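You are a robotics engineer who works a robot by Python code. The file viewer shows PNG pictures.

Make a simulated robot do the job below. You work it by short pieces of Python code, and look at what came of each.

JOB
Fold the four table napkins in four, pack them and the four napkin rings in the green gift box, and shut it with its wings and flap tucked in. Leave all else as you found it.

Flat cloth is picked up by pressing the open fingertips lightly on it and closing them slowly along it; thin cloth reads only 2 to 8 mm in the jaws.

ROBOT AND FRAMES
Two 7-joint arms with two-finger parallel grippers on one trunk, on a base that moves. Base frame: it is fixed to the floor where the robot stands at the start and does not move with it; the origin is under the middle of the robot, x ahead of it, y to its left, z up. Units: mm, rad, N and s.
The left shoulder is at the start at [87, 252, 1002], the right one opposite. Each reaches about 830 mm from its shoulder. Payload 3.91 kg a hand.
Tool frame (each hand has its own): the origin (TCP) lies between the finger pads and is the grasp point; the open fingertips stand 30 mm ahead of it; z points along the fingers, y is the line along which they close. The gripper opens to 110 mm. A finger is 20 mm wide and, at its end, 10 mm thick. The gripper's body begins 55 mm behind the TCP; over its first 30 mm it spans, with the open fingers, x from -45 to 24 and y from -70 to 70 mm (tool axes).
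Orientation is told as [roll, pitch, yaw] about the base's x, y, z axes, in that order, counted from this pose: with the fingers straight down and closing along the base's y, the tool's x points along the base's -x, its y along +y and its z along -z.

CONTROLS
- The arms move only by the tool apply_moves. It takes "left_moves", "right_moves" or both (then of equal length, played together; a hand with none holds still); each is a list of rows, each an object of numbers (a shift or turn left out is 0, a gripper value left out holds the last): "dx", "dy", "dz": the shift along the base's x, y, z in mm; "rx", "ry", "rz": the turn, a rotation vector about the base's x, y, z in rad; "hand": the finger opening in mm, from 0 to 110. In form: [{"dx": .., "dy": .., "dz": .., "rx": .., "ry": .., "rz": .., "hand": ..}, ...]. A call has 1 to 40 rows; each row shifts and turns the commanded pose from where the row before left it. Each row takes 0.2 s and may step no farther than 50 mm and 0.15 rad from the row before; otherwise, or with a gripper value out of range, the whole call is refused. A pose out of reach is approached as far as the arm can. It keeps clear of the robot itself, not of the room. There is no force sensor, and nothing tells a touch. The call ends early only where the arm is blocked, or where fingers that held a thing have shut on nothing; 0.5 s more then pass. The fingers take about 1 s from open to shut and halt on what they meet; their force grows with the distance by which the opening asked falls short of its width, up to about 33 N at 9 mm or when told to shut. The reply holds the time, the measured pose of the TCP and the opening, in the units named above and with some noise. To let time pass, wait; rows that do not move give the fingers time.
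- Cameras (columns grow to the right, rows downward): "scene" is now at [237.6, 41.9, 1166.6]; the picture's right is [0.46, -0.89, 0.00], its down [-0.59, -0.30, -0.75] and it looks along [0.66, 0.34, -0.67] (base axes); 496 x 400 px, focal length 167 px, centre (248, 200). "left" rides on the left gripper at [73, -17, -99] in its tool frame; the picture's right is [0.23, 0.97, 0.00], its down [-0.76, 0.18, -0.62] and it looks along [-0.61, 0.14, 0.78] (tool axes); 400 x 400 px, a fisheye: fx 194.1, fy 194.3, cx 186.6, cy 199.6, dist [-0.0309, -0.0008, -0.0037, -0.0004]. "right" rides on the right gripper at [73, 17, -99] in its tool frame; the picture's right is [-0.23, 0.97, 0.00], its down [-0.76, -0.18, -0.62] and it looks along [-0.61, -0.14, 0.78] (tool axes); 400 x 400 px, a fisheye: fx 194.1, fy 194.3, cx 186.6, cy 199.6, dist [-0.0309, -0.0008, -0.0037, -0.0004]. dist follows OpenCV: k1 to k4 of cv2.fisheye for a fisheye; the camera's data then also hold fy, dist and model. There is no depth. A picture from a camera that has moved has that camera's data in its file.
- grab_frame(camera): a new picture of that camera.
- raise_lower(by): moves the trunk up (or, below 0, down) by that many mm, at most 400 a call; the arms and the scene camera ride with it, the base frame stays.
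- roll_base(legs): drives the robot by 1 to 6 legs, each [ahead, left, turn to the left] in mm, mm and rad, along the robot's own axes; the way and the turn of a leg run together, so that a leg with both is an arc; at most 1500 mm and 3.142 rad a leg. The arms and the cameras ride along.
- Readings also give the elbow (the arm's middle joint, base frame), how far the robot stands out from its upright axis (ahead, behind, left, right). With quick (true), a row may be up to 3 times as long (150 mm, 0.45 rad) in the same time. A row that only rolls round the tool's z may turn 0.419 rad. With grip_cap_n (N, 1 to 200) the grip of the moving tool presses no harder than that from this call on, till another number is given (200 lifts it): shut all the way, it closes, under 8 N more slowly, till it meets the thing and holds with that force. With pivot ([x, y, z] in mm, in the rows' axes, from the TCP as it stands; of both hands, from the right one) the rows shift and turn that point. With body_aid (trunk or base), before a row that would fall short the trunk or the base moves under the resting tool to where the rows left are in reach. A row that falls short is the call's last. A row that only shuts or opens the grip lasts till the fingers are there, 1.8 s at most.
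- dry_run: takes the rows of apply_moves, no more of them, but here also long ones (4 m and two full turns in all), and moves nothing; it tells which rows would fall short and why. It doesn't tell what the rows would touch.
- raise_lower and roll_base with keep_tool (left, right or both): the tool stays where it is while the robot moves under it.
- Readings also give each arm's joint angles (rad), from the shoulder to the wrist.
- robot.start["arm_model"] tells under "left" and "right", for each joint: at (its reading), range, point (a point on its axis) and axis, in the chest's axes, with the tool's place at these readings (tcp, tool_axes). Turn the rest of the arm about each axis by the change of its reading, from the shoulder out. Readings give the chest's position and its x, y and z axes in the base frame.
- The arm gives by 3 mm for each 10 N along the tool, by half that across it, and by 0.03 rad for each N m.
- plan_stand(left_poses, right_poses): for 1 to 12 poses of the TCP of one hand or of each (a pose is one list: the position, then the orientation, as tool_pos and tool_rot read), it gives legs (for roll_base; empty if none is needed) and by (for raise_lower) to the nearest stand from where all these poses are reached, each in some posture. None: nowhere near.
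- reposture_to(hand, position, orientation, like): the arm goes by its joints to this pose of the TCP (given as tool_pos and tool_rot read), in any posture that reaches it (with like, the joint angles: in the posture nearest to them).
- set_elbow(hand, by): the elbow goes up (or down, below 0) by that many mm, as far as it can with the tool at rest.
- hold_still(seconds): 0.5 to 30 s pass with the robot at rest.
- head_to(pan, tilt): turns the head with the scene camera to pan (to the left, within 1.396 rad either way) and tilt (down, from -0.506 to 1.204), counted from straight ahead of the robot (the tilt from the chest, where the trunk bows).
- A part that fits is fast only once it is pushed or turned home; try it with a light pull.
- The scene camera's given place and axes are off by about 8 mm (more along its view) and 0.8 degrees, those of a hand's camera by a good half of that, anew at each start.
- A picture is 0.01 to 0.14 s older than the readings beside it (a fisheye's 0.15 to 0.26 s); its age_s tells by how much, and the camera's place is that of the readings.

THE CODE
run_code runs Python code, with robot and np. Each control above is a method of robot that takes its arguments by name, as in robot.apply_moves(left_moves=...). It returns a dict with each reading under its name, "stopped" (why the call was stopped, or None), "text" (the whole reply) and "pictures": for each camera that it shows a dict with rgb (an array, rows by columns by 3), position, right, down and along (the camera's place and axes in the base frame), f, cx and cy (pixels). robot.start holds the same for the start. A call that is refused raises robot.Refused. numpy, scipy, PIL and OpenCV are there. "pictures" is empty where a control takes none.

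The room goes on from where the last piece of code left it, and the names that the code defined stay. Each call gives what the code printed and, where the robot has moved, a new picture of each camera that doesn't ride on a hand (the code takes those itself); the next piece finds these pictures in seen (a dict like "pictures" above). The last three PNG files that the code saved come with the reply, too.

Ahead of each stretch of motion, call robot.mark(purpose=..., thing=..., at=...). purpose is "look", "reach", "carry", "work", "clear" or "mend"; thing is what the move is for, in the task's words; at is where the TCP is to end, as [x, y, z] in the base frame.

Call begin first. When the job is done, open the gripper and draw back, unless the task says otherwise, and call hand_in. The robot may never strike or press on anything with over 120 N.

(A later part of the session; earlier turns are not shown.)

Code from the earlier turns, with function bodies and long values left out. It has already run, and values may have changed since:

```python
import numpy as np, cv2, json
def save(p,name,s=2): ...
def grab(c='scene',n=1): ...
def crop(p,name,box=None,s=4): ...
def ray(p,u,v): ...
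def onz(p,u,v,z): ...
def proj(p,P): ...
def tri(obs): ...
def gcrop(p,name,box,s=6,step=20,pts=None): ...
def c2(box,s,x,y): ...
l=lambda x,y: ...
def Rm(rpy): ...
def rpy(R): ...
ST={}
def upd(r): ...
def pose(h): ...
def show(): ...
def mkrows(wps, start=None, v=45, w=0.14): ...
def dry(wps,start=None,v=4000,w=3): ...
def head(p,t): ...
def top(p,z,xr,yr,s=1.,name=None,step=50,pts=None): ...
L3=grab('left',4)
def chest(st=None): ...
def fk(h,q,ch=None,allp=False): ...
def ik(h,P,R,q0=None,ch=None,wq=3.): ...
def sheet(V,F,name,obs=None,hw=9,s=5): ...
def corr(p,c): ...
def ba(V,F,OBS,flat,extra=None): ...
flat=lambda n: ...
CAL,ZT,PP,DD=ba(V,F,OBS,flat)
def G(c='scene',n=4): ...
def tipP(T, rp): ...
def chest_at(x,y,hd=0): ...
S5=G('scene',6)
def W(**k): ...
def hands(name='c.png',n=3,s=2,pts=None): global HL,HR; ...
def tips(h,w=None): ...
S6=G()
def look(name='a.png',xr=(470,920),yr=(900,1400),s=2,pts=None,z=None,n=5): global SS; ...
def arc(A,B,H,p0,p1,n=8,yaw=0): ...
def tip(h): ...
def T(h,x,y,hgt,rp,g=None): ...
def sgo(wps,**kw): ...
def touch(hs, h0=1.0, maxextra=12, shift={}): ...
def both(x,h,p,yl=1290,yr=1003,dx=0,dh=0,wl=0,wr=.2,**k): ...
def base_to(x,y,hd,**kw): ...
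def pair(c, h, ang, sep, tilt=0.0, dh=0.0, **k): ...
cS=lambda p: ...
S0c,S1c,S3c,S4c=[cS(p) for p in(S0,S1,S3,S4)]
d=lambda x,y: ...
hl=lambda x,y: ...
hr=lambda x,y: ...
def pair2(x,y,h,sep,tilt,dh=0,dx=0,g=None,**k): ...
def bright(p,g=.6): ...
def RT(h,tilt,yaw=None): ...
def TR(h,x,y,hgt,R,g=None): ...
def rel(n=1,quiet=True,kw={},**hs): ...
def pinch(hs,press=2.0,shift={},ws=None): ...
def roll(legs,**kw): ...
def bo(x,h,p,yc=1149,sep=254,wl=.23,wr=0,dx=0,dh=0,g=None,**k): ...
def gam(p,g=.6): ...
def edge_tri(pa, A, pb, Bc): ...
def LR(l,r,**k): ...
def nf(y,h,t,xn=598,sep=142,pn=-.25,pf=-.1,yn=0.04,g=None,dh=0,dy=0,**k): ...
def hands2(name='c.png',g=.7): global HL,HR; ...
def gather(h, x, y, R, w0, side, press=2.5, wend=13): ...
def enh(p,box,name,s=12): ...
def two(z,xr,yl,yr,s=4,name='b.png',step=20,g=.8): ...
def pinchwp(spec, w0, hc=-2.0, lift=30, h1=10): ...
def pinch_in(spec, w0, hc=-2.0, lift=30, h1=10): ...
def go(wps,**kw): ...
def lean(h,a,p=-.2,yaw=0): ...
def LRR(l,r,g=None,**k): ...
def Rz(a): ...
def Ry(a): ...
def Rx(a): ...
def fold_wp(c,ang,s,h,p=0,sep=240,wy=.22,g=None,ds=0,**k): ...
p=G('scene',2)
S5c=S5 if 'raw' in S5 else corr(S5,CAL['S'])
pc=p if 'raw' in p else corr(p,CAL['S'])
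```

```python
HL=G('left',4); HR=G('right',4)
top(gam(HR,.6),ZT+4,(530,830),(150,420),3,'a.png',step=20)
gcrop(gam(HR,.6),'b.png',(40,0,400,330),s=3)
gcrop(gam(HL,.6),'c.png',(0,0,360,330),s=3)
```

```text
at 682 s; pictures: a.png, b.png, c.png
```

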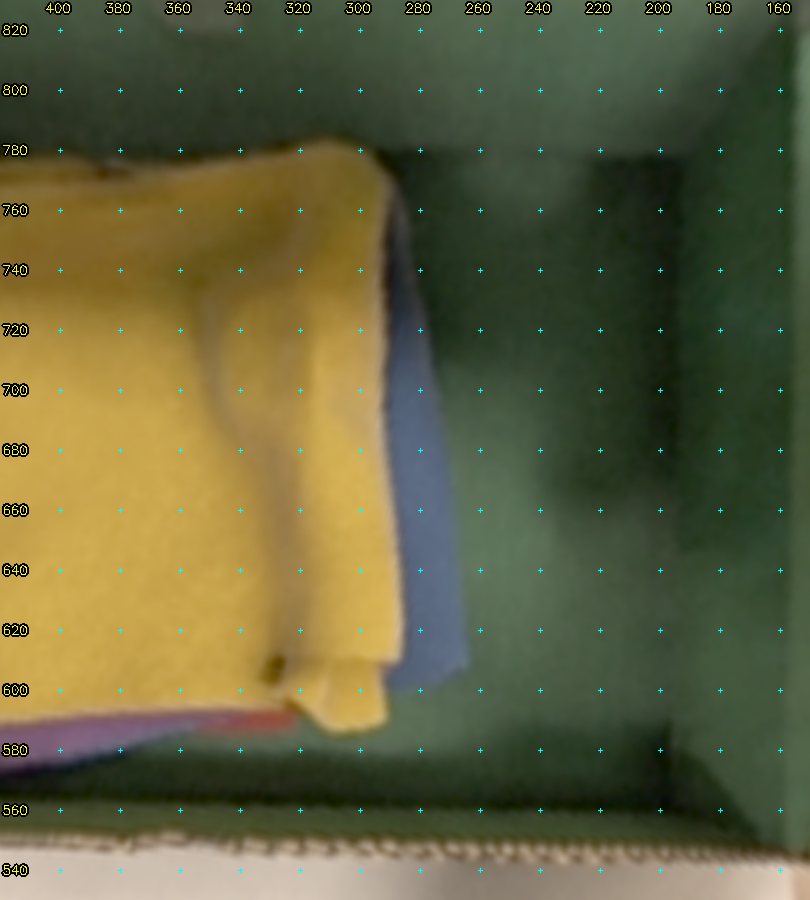

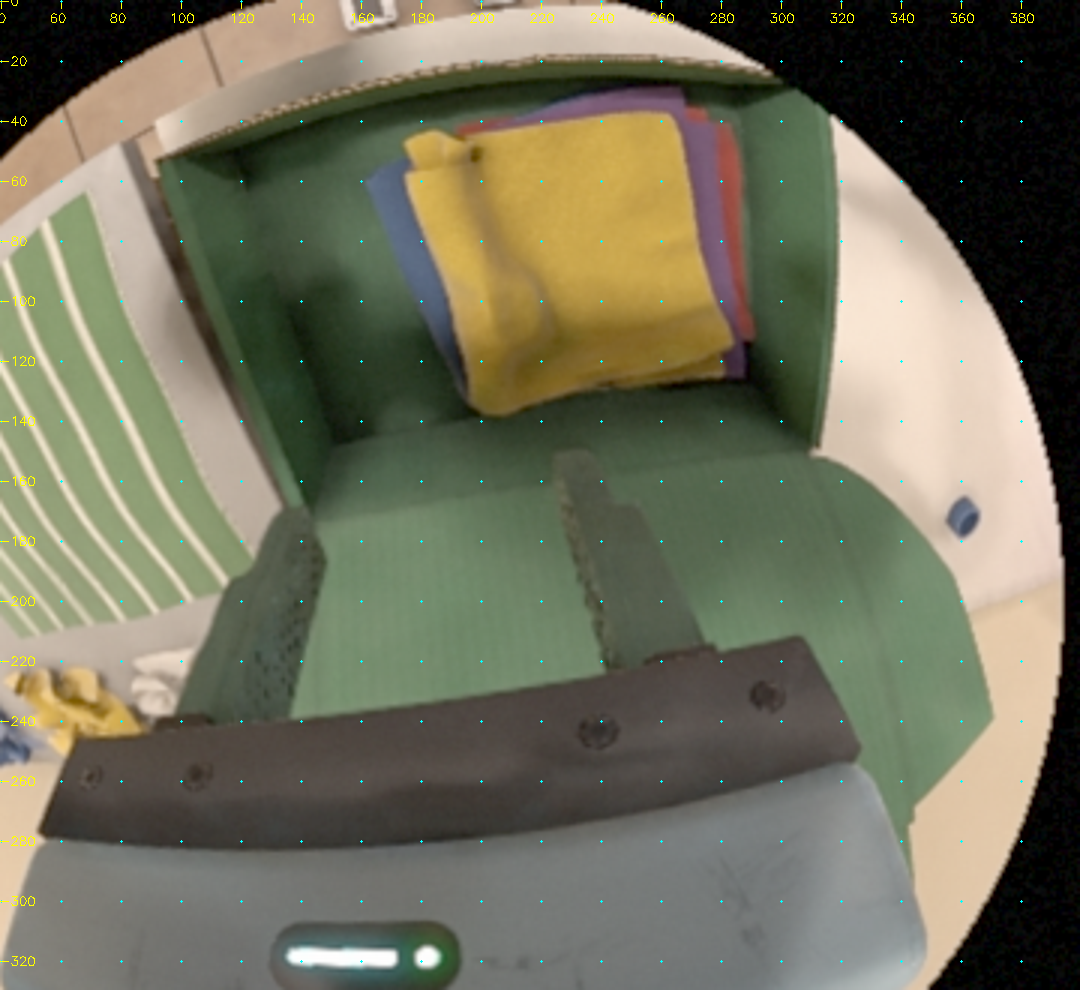

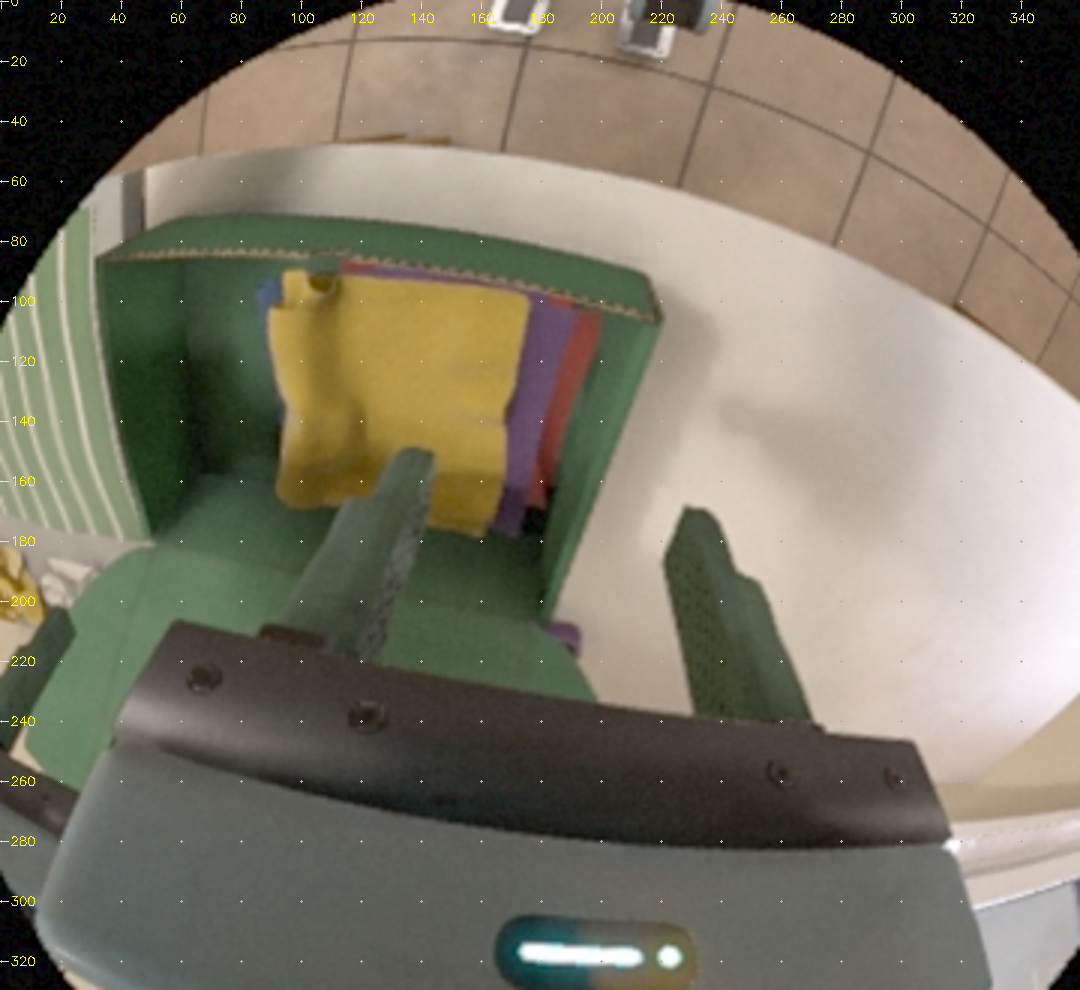

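```python
def onplane(p,u,v,P,n):
    d=ray(p,u,v); o=np.array(p['position']); return o+d*np.dot(np.array(P)-o,n)/np.dot(d,n)
P_,R_=pose('right')
for uv in [(226,151),(236,151),(243,168),(251,169),(273,215),(243,222)]:
    print(uv,np.round(R_.T@(onplane(HR,*uv,P_+10*R_[:,0],R_[:,0])-P_),1))
a_=np.radians(27); u_=np.array([np.sin(a_),0,np.cos(a_)]); n_=np.array([-np.cos(a_),0,np.sin(a_)]); H_=np.array([783,0,ZT+90])
for uv in [(311,151),(322,155),(335,164),(347,176),(357,192),(370,238),(344,268),(344,274),(330,205),(338,260)]:
    X=onplane(HR,*uv,H_,n_); print(uv,np.round(X),'s',round((X-H_)@u_))
S=G('scene',5)
gcrop(gam(S,.8),'a.png',(190,70,350,260),s=6,step=10)
gcrop(S4c,'b.png',(300,100,460,290),s=6,step=10)
```

```text
(226, 151) [10.  33.1 34.3]
(236, 151) [10.  40.2 31.5]
(243, 168) [10.  39.3  6.1]
(251, 169) [10.  43.8  3.4]
(273, 215) [ 10.   43.6 -38. ]
(243, 222) [ 10.   29.  -38.7]
(311, 151) [787. 492. 894.] s 9
(322, 155) [792. 513. 903.] s 20
(335, 164) [802. 536. 922.] s 41
(347, 176) [814. 555. 946.] s 68
(357, 192) [829. 568. 975.] s 101
(370, 238) [ 869.  575. 1054.] s 189
(344, 268) [ 883.  498. 1080.] s 219
(344, 274) [ 887.  497. 1089.] s 229
(330, 205) [833. 493. 984.] s 111
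(338, 260) [ 875.  487. 1065.] s 202
at 682 s; pictures: a.png, b.png
```

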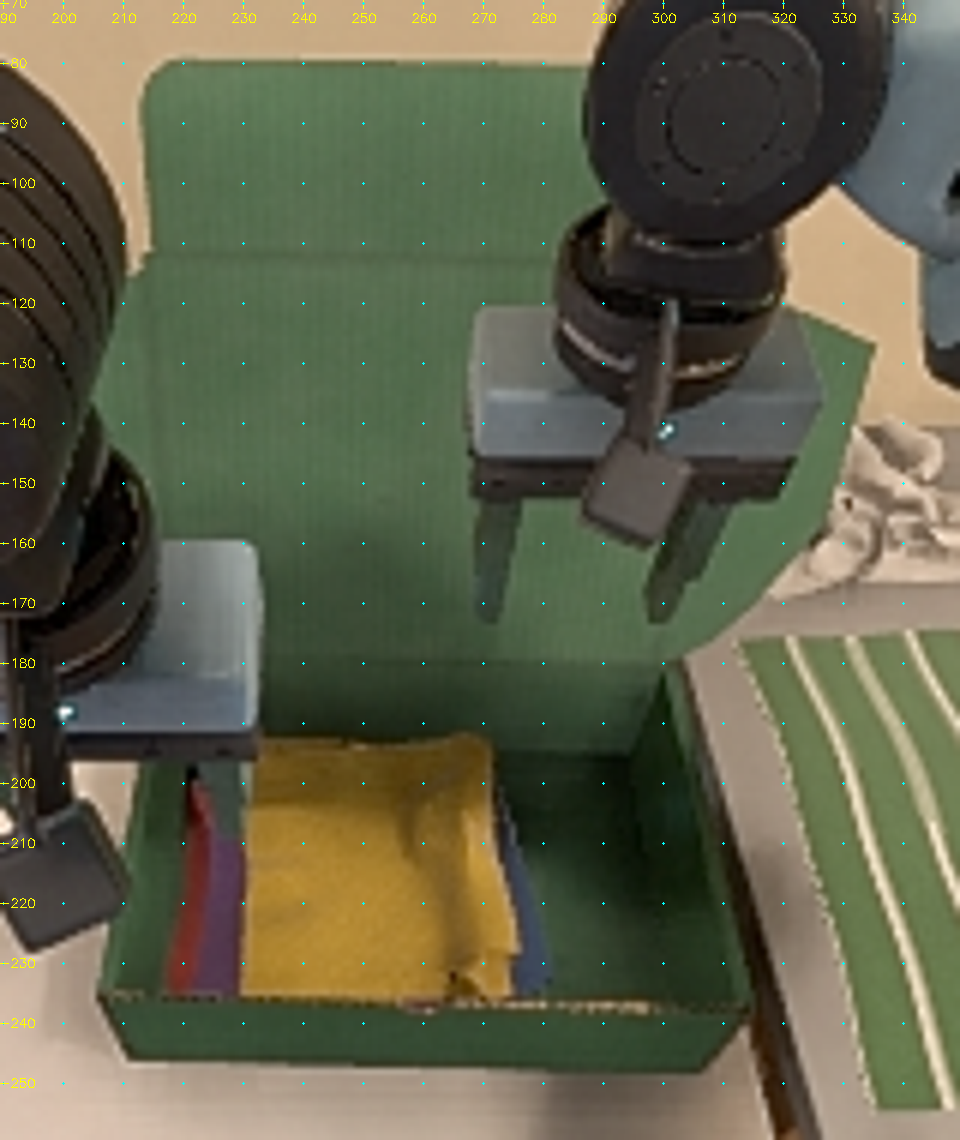

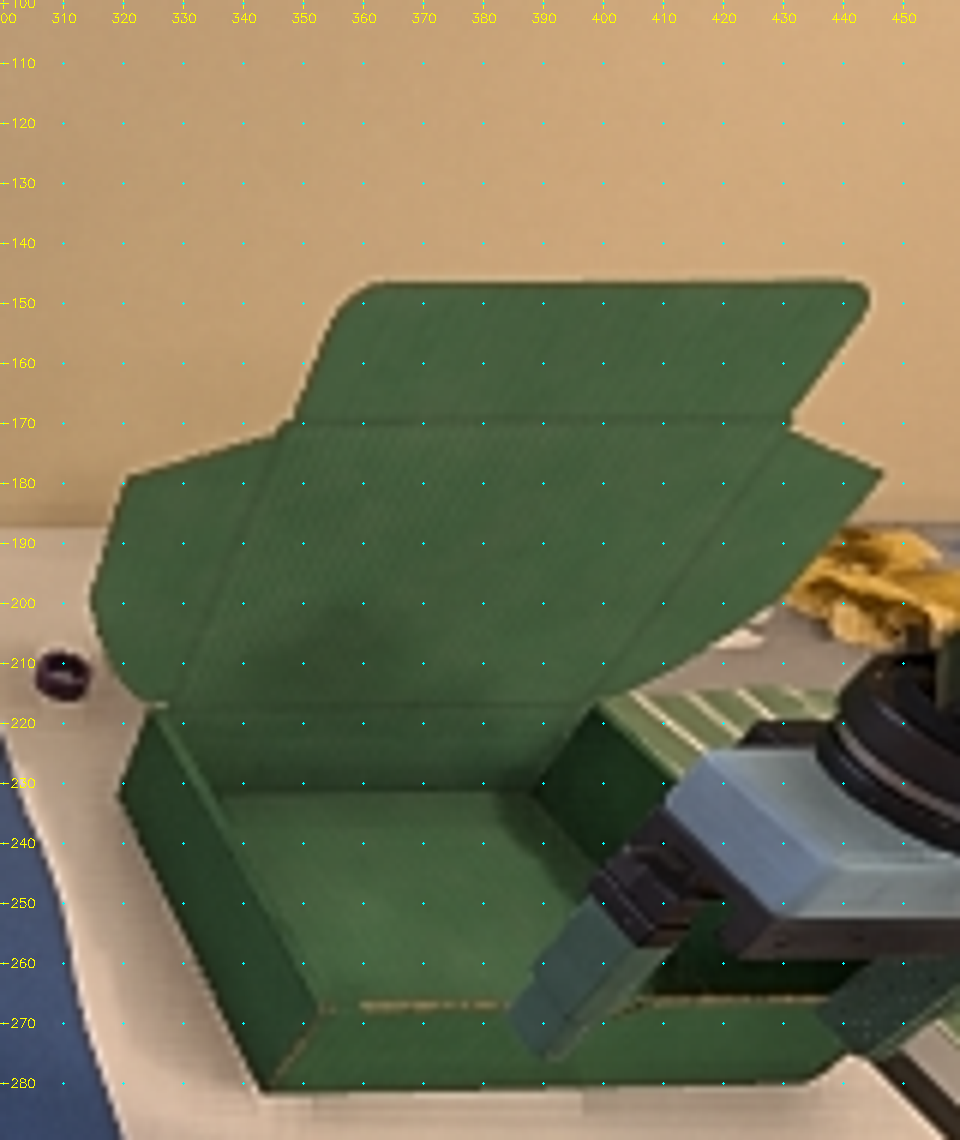

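```python
print(ST['stands out'])
robot.mark(purpose='reach',thing='blue napkin ring',at=[660,709,1054])
r=base_to(283,615,0.0)
print(r['text'][:300])
S=G('scene',5)
gcrop(gam(S,.85),'a.png',(100,60,460,290),s=4,step=20,pts=[[946,798,ZT+12],[902,536,ZT+12],[562,503,ZT+90],[557,188,ZT+90]])
```

```text
[520.0, 280.0, 460.0, 440.0]
left [656.9, 702.2, 1054.4] [0.002, -0.152, -0.009] w 63.8 q [2.065, 0.513, -1.428, 2.201, 1.595, -1.693, 1.677] elb [639.0, 1009.0, 1205.0]
right [767.7, 522.1, 1063.5] [0.0, -0.103, -0.009] w 64.2 q [2.126, 0.494, -1.524, 1.791, 1.63, -1.632, 1.309] elb [640.0, 236.0, 1220.8]
base [282.6, 618.7, -0.002] chest [318.2, 618.7, 1180.7] trunk [-433.0, 81.0] stop None t 684.9
time_s: 684.9
left_tool_pos: [656.9, 702.2, 1054.4]
left_tool_rot: [0.002, -0.152, -0.009]
left_grip_width: 63.8
left_joint angles: [2.065, 0.513, -1.428, 2.201, 1.595, -1.693, 1.677]
left_elbow: [639.0, 1009.0, 1205.0]
right_tool_pos: [767.7, 522.1, 1063.5]
right_tool_rot: [0.0, -0.103, -0.009]
rig
at 685 s; pictures: scene, a.png
```

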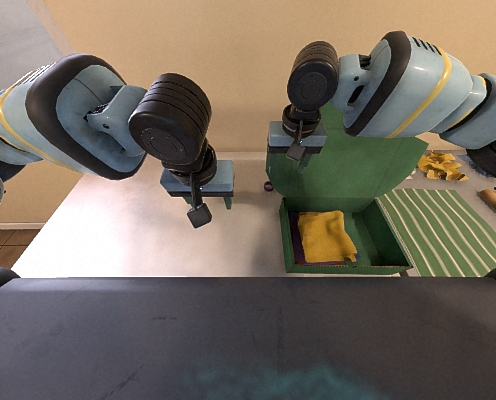

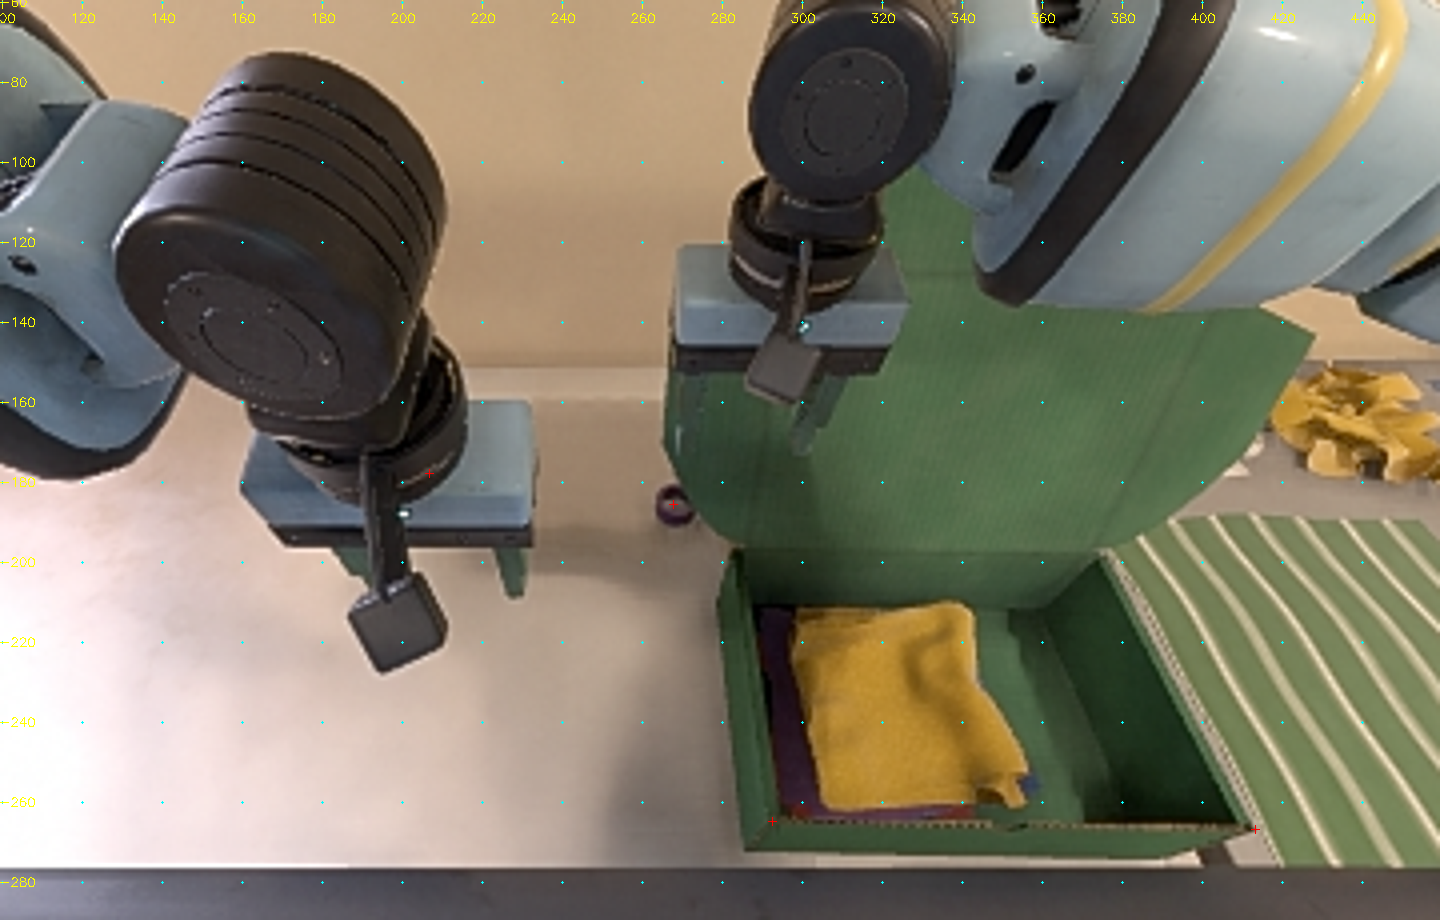

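```python
RP=Rx(.06)@RT('right',0)
RB=Rm([0,-.25,0])
robot.mark(purpose='reach',thing='blue napkin ring (left hand) and gift box (right hand)',at=[925,798,ZT+85])
wp=[W(left=TR('left',850,780,140,RB,72),right=TR('right',700,300,190,Rm([0,-.05,1.0]),100)),
    W(left=TR('left',915,798,80,RB,72),right=TR('right',688,158,125,RP,110)),
    W(left=TR('left',930,798,55,RB,72),right=TR('right',688,160,30,RP,110))]
sgo(wp)
robot.hold_still(seconds=.5)
hands2('c.png',.7)
top(HL,ZT+25,(880,1010),(730,870),5,'a.png',step=10)
```

```text
left [922.4, 798.3, 878.5] [0.0, -0.25, -0.002] w 71.8 q [1.777, 0.464, -1.58, 1.246, 1.248, -1.251, 0.834] elb [642.3, 992.9, 1112.1]
right [688.2, 159.4, 863.0] [0.002, -0.056, 1.571] w 109.8 q [1.754, 1.412, -1.695, 1.861, 1.491, -1.234, -1.115] elb [416.0, 43.0, 1152.0]
base [282.7, 618.9, -0.002] chest [318.5, 619.2, 1180.7] trunk [-433.0, 81.0] stop None t 688.6
at 689 s; pictures: scene, c.png, a.png
```

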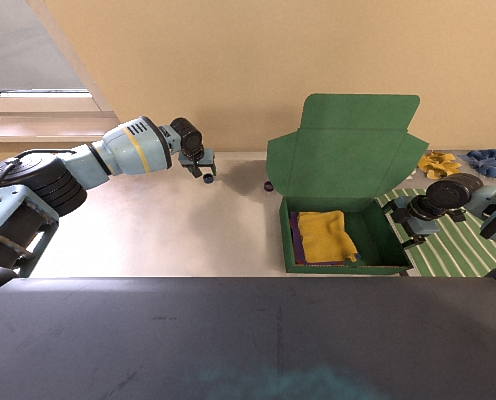

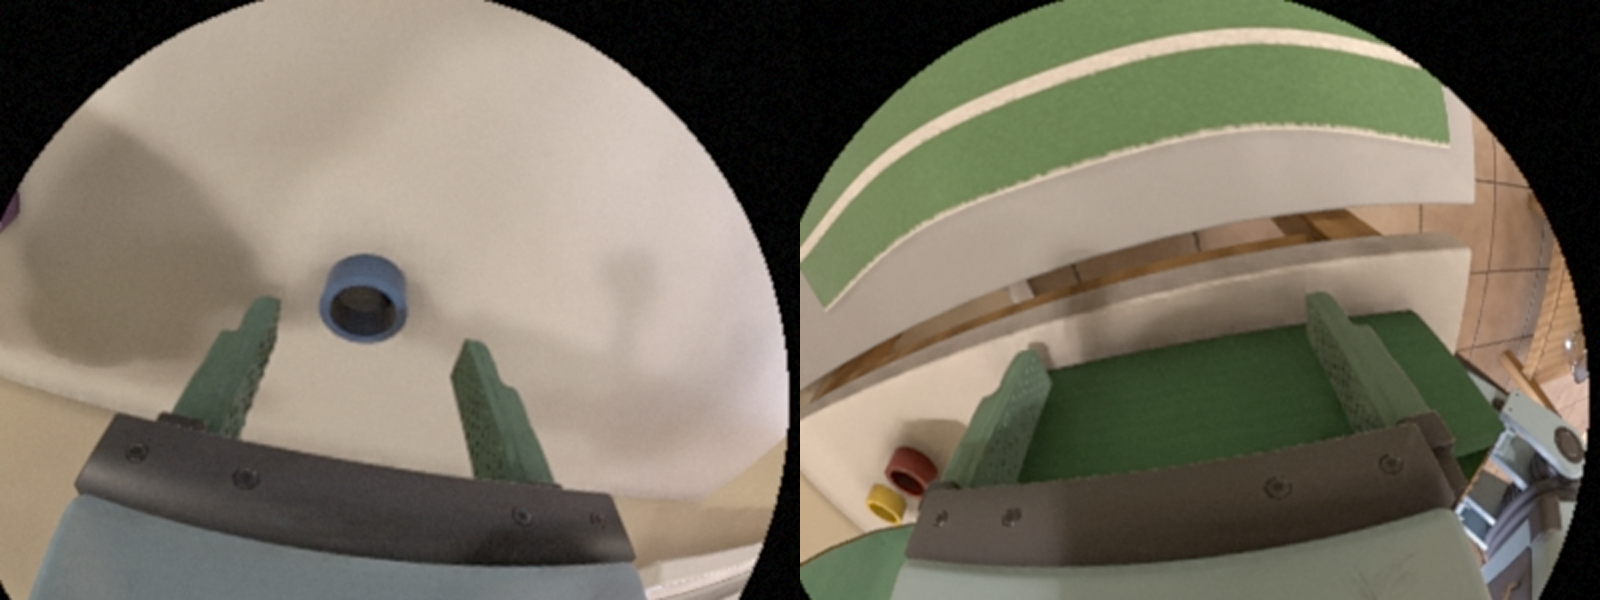

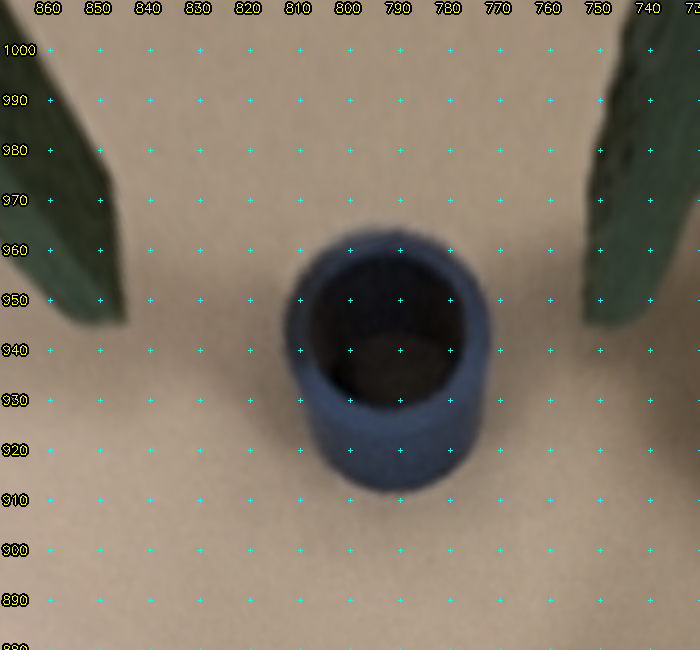

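```python
print('red',np.round(onz(HR,55.5,235.5,ZT+12)),'gold',np.round(onz(HR,43,252,ZT+12)))
robot.mark(purpose='reach',thing='blue napkin ring',at=[939,793,ZT+38])
sgo([W(left=TR('left',943,793,28,RB,64)),W(left=TR('left',946.5,793,9,RB,58))],quiet=True)
rel(1,kw=dict(grip_cap_n=12),left=(0,0,0,0,0,0,0))
print(ST['left_grip_width'])
robot.mark(purpose='carry',thing='blue napkin ring',at=[680,860,ZT+180])
sgo([W(left=TR('left',935,795,50,RB)),W(left=TR('left',800,835,135,RB)),W(left=TR('left',680,865,160,RB))])
print(dry([W(right=TR('right',688,705,30,RP,110))]))
robot.hold_still(seconds=.5)
hands2('c.png',.7)
```

```text
red [918. 236. 807.] gold [1005.  278.  807.]
42.6
left [672.0, 865.5, 983.9] [-0.005, -0.253, 0.003] w 42.6 q [1.913, 1.101, -1.524, 2.403, 1.306, -1.515, 1.307] elb [514.0, 1153.9, 1164.0]
right [688.3, 159.2, 863.2] [0.002, -0.056, 1.569] w 109.8 q [1.754, 1.414, -1.695, 1.861, 1.491, -1.234, -1.115] elb [416.0, 43.0, 1152.0]
base [282.7, 618.9, -0.002] chest [318.3, 619.1, 1180.7] trunk [-433.0, 81.0] stop None t 693.7
every row is in reach
at 694 s; pictures: scene, c.png
```

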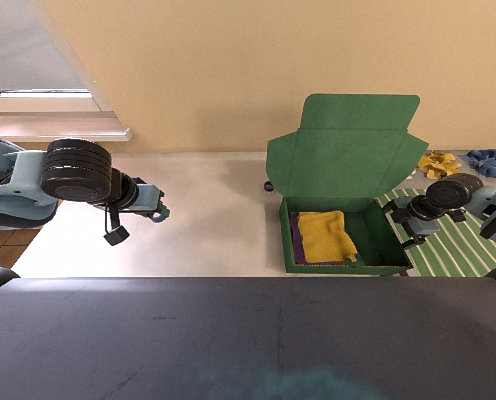

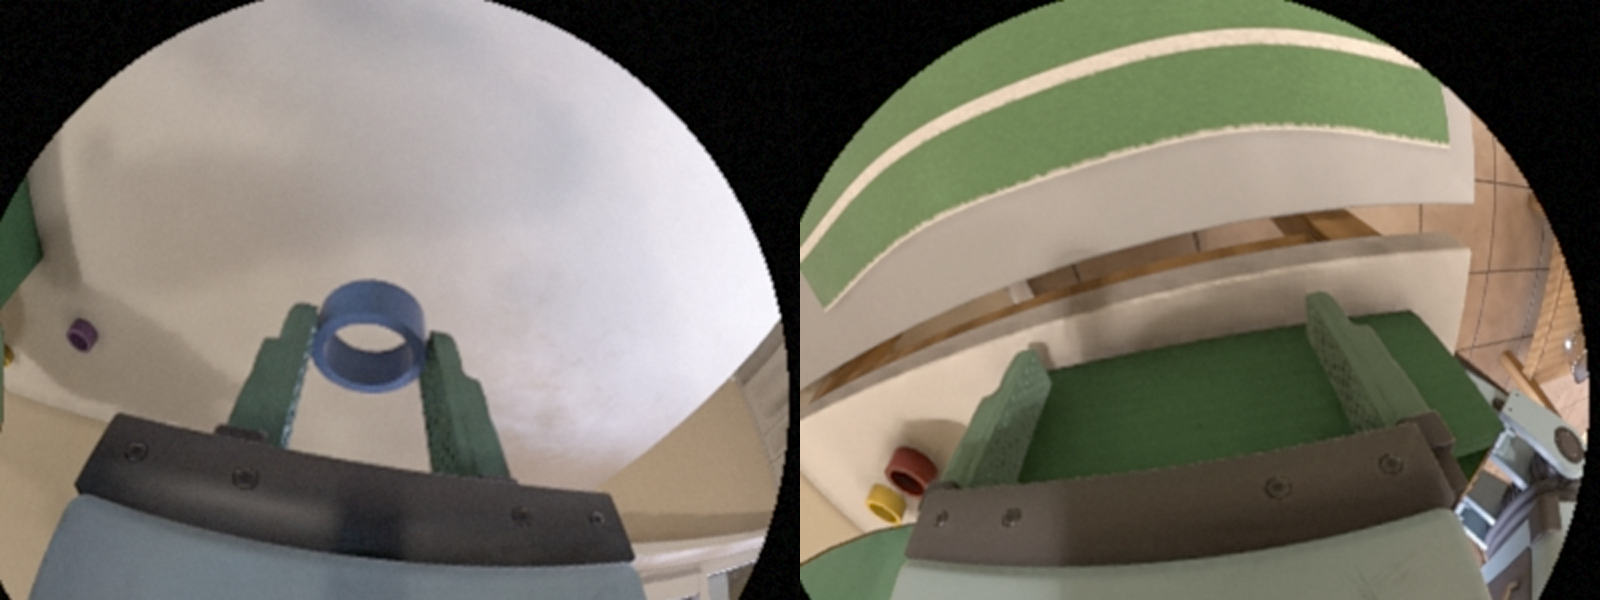

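```python
robot.mark(purpose='work',thing='green gift box (slide it aside to uncover the rings)',at=[688,700,ZT+68])
sgo([W(right=TR('right',688,185,30,RP),v=14),W(right=TR('right',688,340,30,RP),v=26)],quiet=True)
S=G('scene',3)
top(S,ZT+90,(500,950),(150,800),1.6,'a.png')
```

```text
at 696 s; pictures: scene, a.png
```

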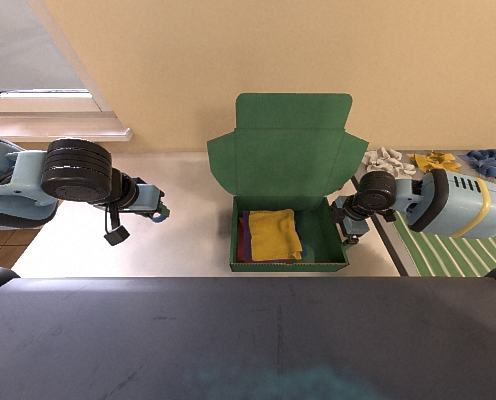

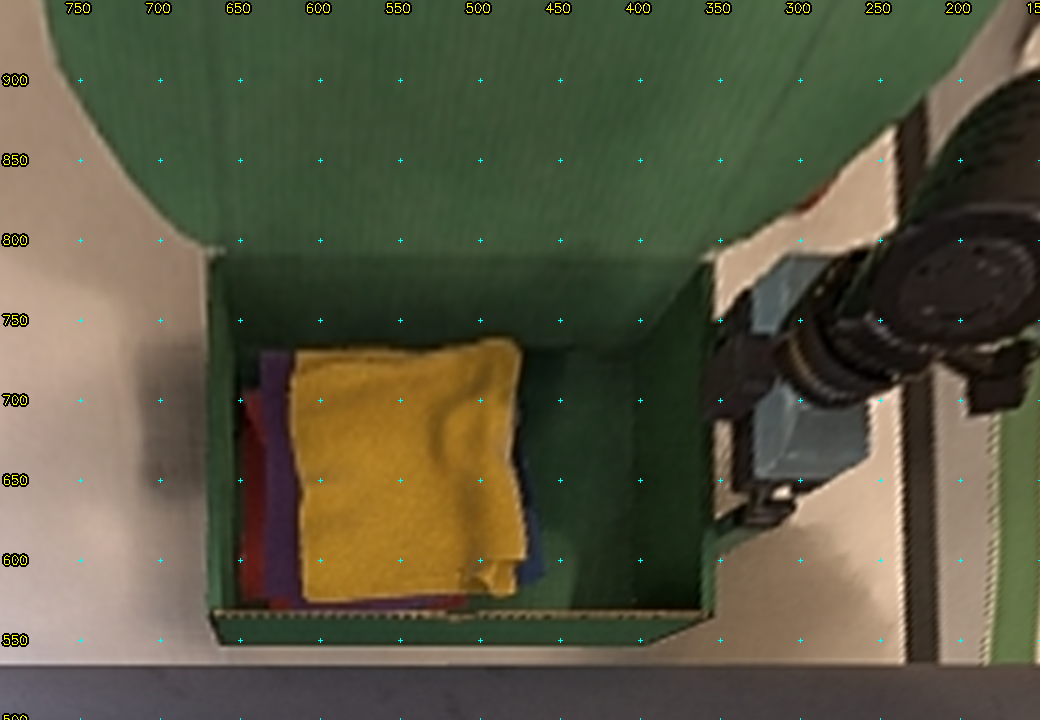

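```python
sgo([W(right=TR('right',688,700,30,RP),v=30)])
robot.hold_still(seconds=.5)
S=G('scene',5)
top(S,ZT+90,(500,950),(550,1150),1.6,'a.png')
top(S,ZT+12,(850,1050),(180,620),3,'b.png',step=20)
hands2('c.png',.7)
```

```text
left [672.8, 865.4, 983.5] [-0.005, -0.249, 0.004] w 42.6 q [1.911, 1.1, -1.524, 2.4, 1.307, -1.515, 1.306] elb [514.0, 1153.9, 1164.0]
right [688.6, 697.9, 863.4] [0.002, -0.059, 1.567] w 109.8 q [1.71, 0.047, -1.644, 1.595, 1.307, -1.435, 0.0] elb [659.1, 381.2, 1085.1]
base [282.7, 618.9, -0.002] chest [318.5, 619.0, 1180.8] trunk [-433.0, 81.0] stop None t 700.0
at 701 s; pictures: scene, a.png, b.png, c.png
```

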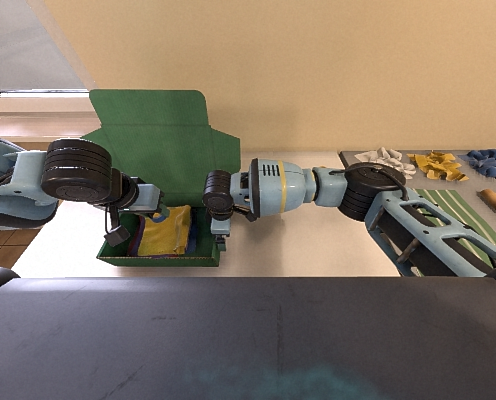

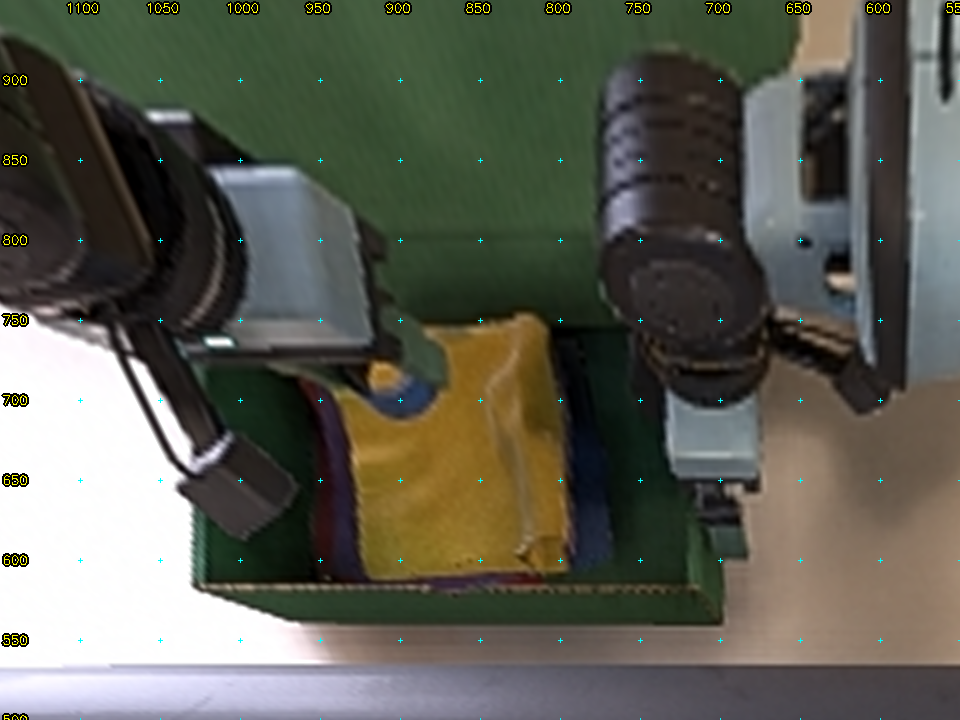

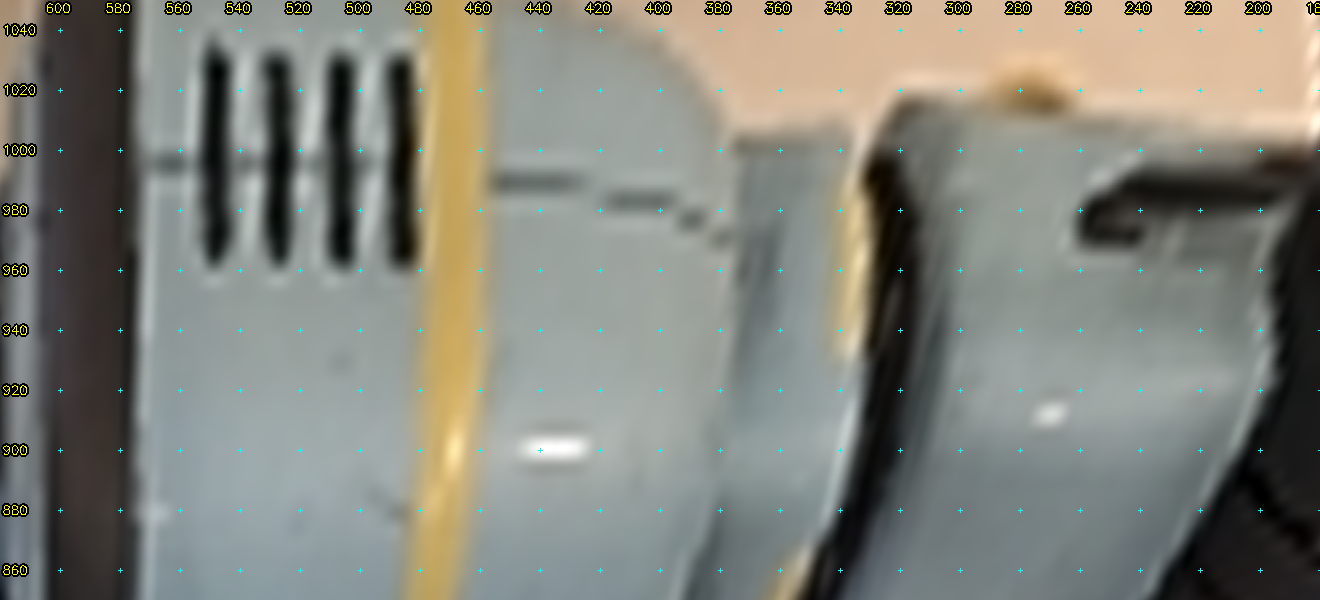

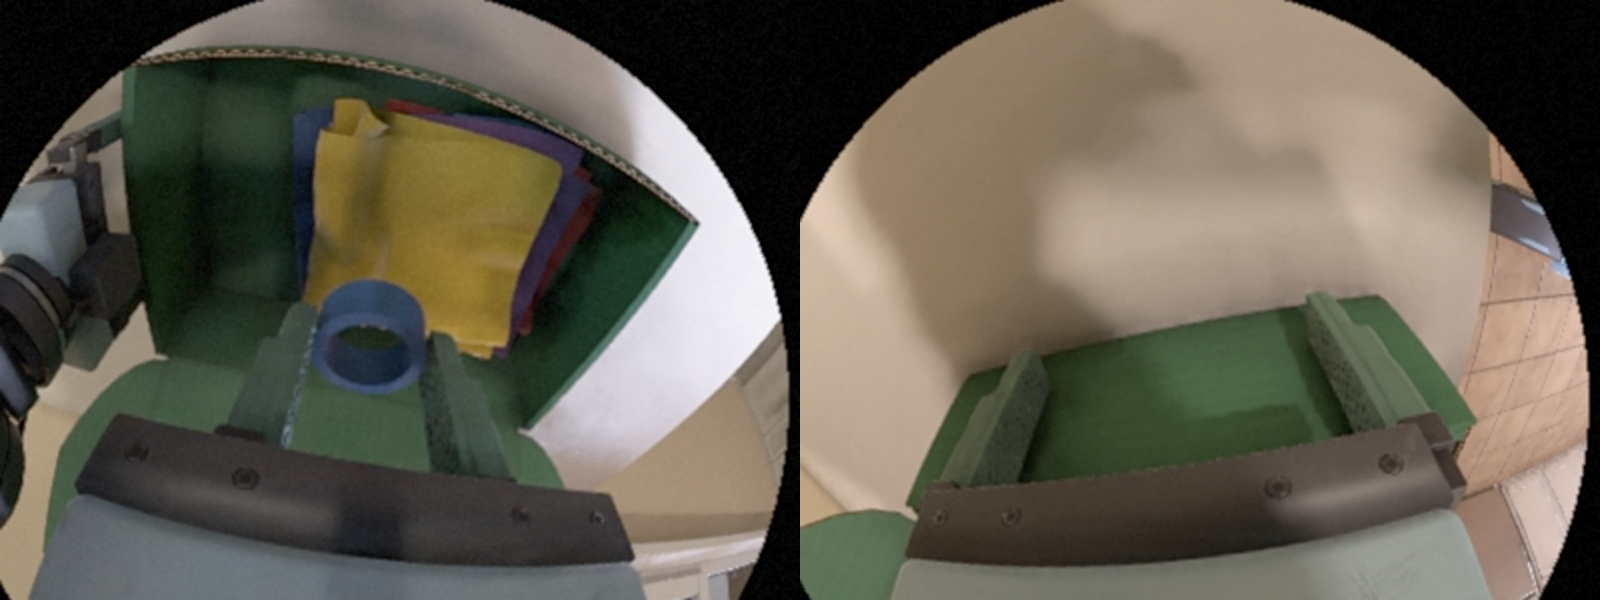

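```python
top(gam(HL,.5),ZT+3,(540,860),(660,900),3,'a.png',step=20)
top(gam(HL,.6),ZT+90,(540,860),(660,1060),3,'b.png',step=20)
```

```text
at 701 s; pictures: a.png, b.png
```

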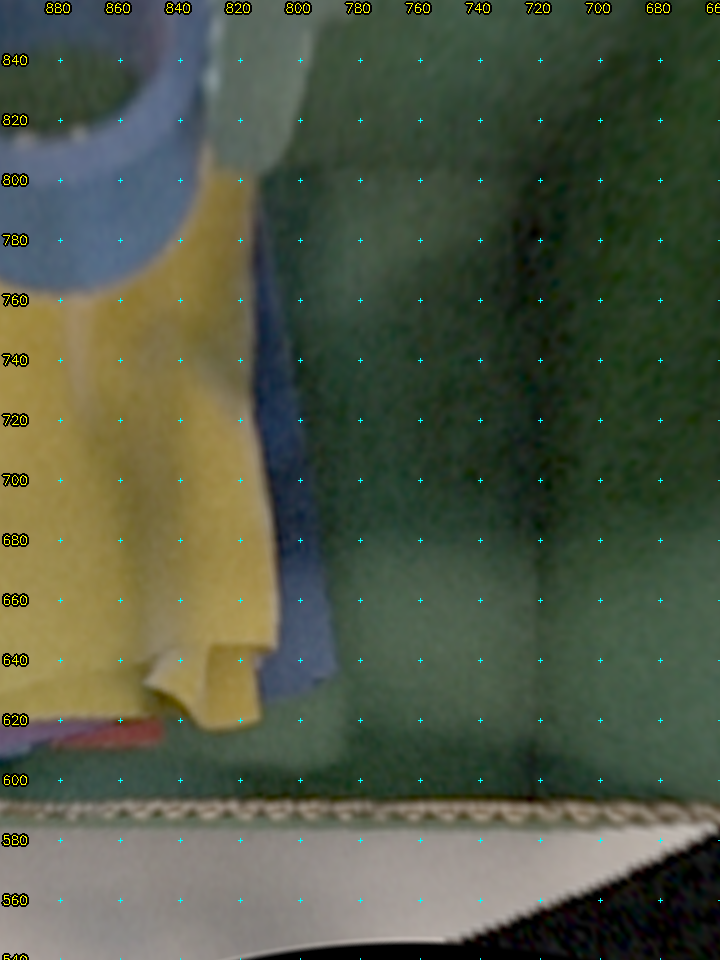

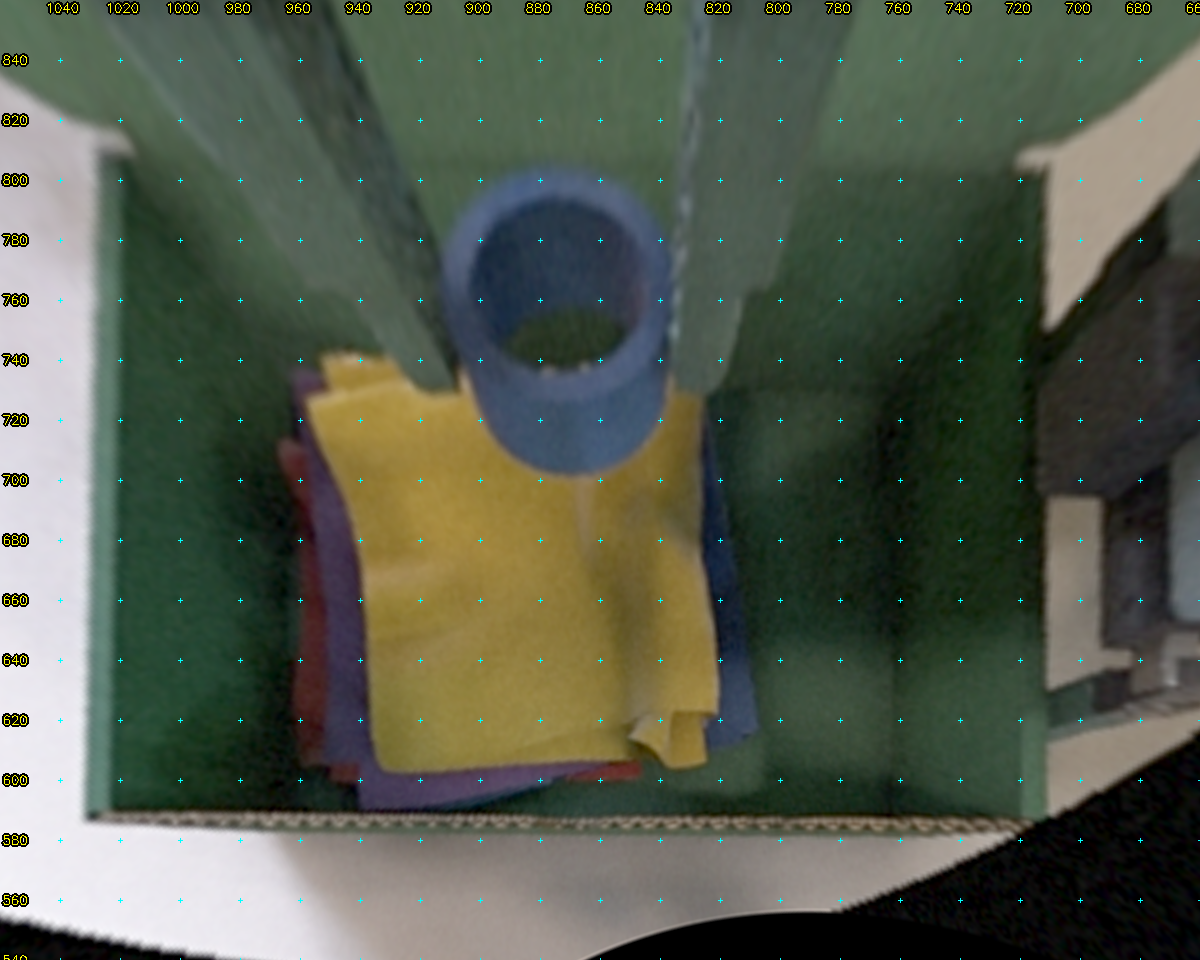

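```python
RBp=Rx(-.08)@Rm([0,-.1,0]); RPu=Rm([0,-.2,0])
robot.mark(purpose='carry',thing='blue napkin ring into the gift box (right hand goes to the purple ring)',at=[623,766,ZT+47])
wp=[W(right=TR('right',690,672,42,RP,104),left=TR('left',676,860,156,RB),v=25),
    W(right=TR('right',780,530,100,Rm([0,-.15,.6]),80),left=TR('left',640,790,115,RBp)),
    W(right=TR('right',872,534,78,RPu,68),left=TR('left',626,765,65,RBp)),
    W(right=TR('right',888,534,55,RPu,68),left=TR('left',625,764,30,RBp),v=20)]
sgo(wp)
robot.hold_still(seconds=.5)
hands2('c.png',.6)
top(HR,ZT+23,(840,970),(470,610),5,'a.png',step=10)
top(gam(HL,.5),ZT+3,(560,720),(690,850),4,'b.png',step=10)
```

```text
left [621.9, 766.7, 853.8] [-0.08, -0.099, 0.005] w 42.6 q [1.651, 0.787, -1.716, 2.327, 1.045, -1.384, 1.595] elb [577.9, 1085.8, 1087.9]
right [881.8, 533.9, 886.8] [-0.002, -0.199, -0.002] w 68.0 q [1.724, 0.314, -1.482, 1.316, 1.169, -1.415, 1.016] elb [654.0, 292.9, 1095.1]
base [282.7, 618.9, -0.002] chest [318.4, 619.1, 1180.3] trunk [-433.0, 81.0] stop None t 704.3
at 705 s; pictures: scene, c.png, a.png, b.png
```

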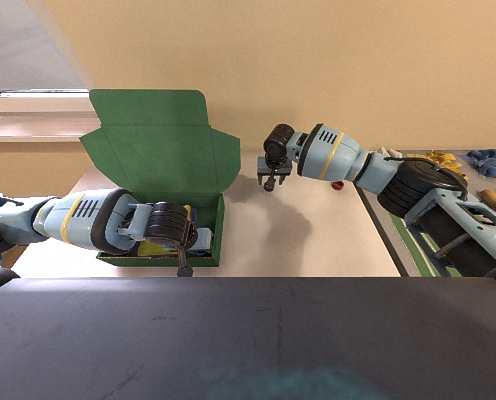

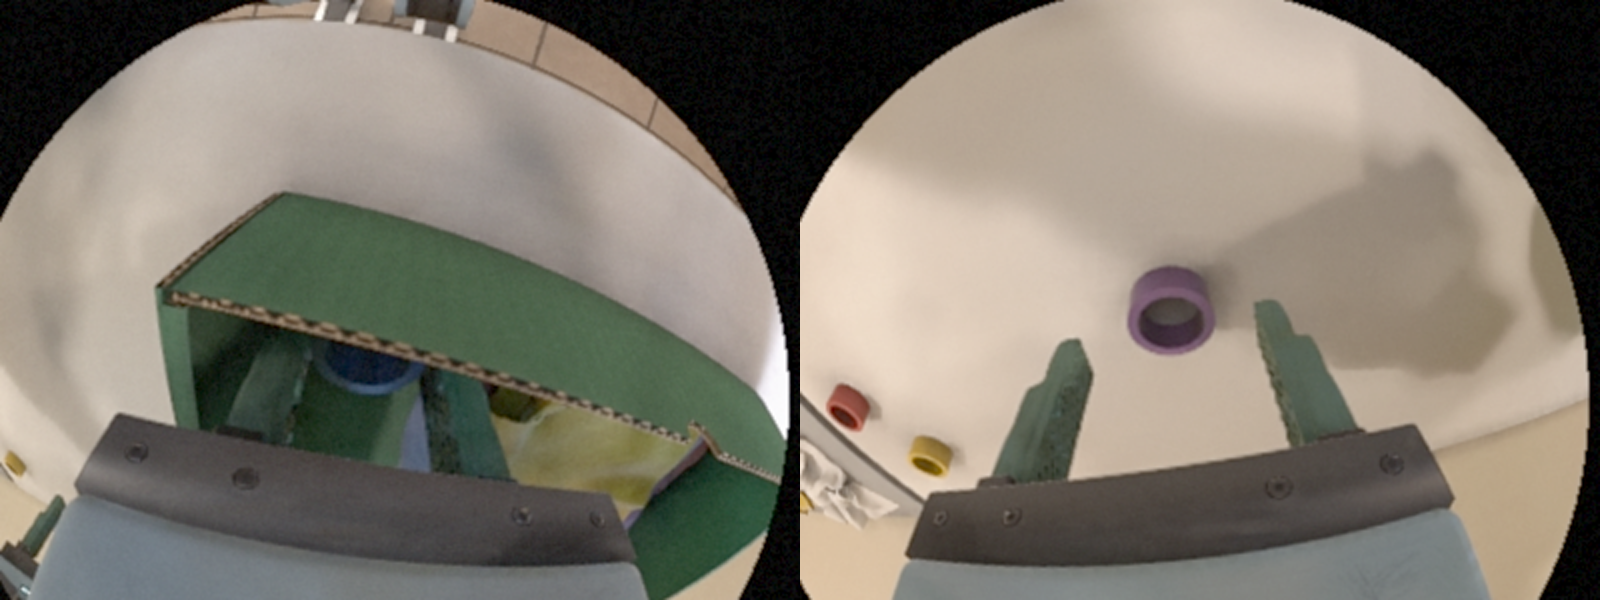

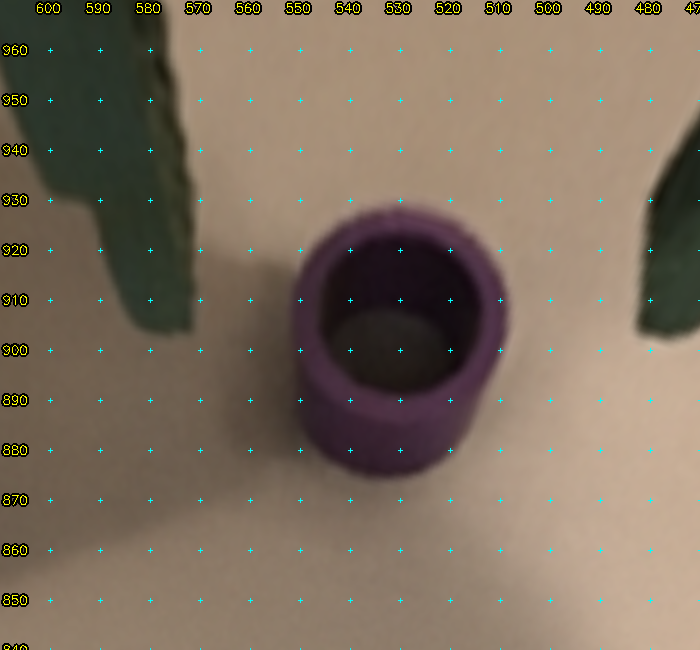

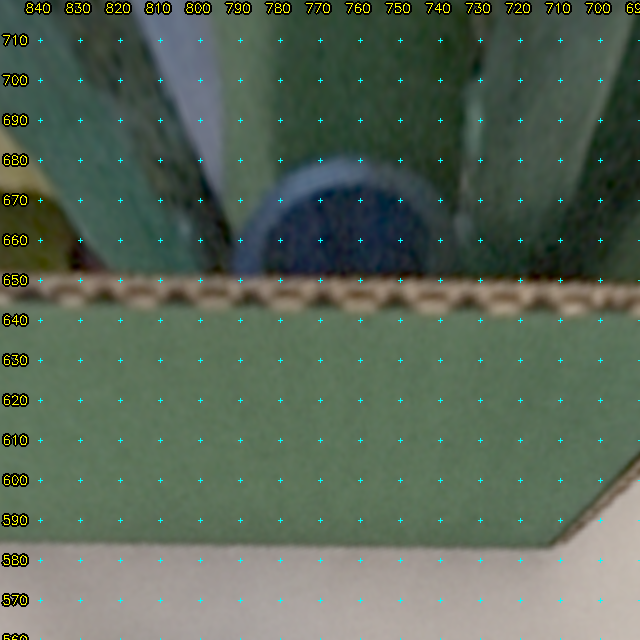

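```python
robot.mark(purpose='reach',thing='purple napkin ring (left hand sets the blue ring down)',at=[903,530,ZT+47])
sgo([W(right=TR('right',905,530,28,RPu,62),left=TR('left',624,764,21,RBp)),W(right=TR('right',908.5,530,9,RPu,58),left=TR('left',624,764,16.5,RBp))],quiet=True)
rel(1,kw=dict(grip_cap_n=12),right=(0,0,0,0,0,0,0),left=(0,0,0,0,0,0,51))
print(ST['left_grip_width'],ST['right_grip_width'])
robot.mark(purpose='carry',thing='purple napkin ring into the gift box (left hand draws back)',at=[670,764,ZT+140])
wp=[W(left=TR('left',622,766,45,RBp),right=TR('right',900,528,40,RPu),v=20),
    W(left=TR('left',622,790,125,RBp),right=TR('right',790,520,105,RPu)),
    W(left=TR('left',660,960,175,Rm([0,-.1,0]),40),right=TR('right',700,600,130,RPu)),
    W(left=TR('left',690,1060,200,Rm([0,-.1,0]),30),right=TR('right',670,735,125,Rx(-.04)@RPu)),
    W(right=TR('right',670,764,100,Rx(-.06)@RPu))]
sgo(wp)
robot.hold_still(seconds=.5)
hands2('c.png',.6)
top(gam(HR,.5),ZT+26,(560,820),(680,860),4,'a.png',step=10)
```

```text
50.5 42.9
left [686.9, 1060.6, 1023.4] [0.0, -0.098, 0.003] w 29.6 q [1.904, 1.482, -1.379, 2.049, 1.571, -1.604, 0.569] elb [396.0, 1199.8, 1176.1]
right [663.5, 764.9, 932.0] [-0.063, -0.201, 0.016] w 42.9 q [1.768, -0.218, -1.56, 1.529, 1.18, -1.707, 1.714] elb [649.0, 469.1, 1109.9]
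base [282.7, 618.9, -0.002] chest [318.1, 619.0, 1181.7] trunk [-433.0, 81.0] stop None t 711.0
at 712 s; pictures: scene, c.png, a.png
```

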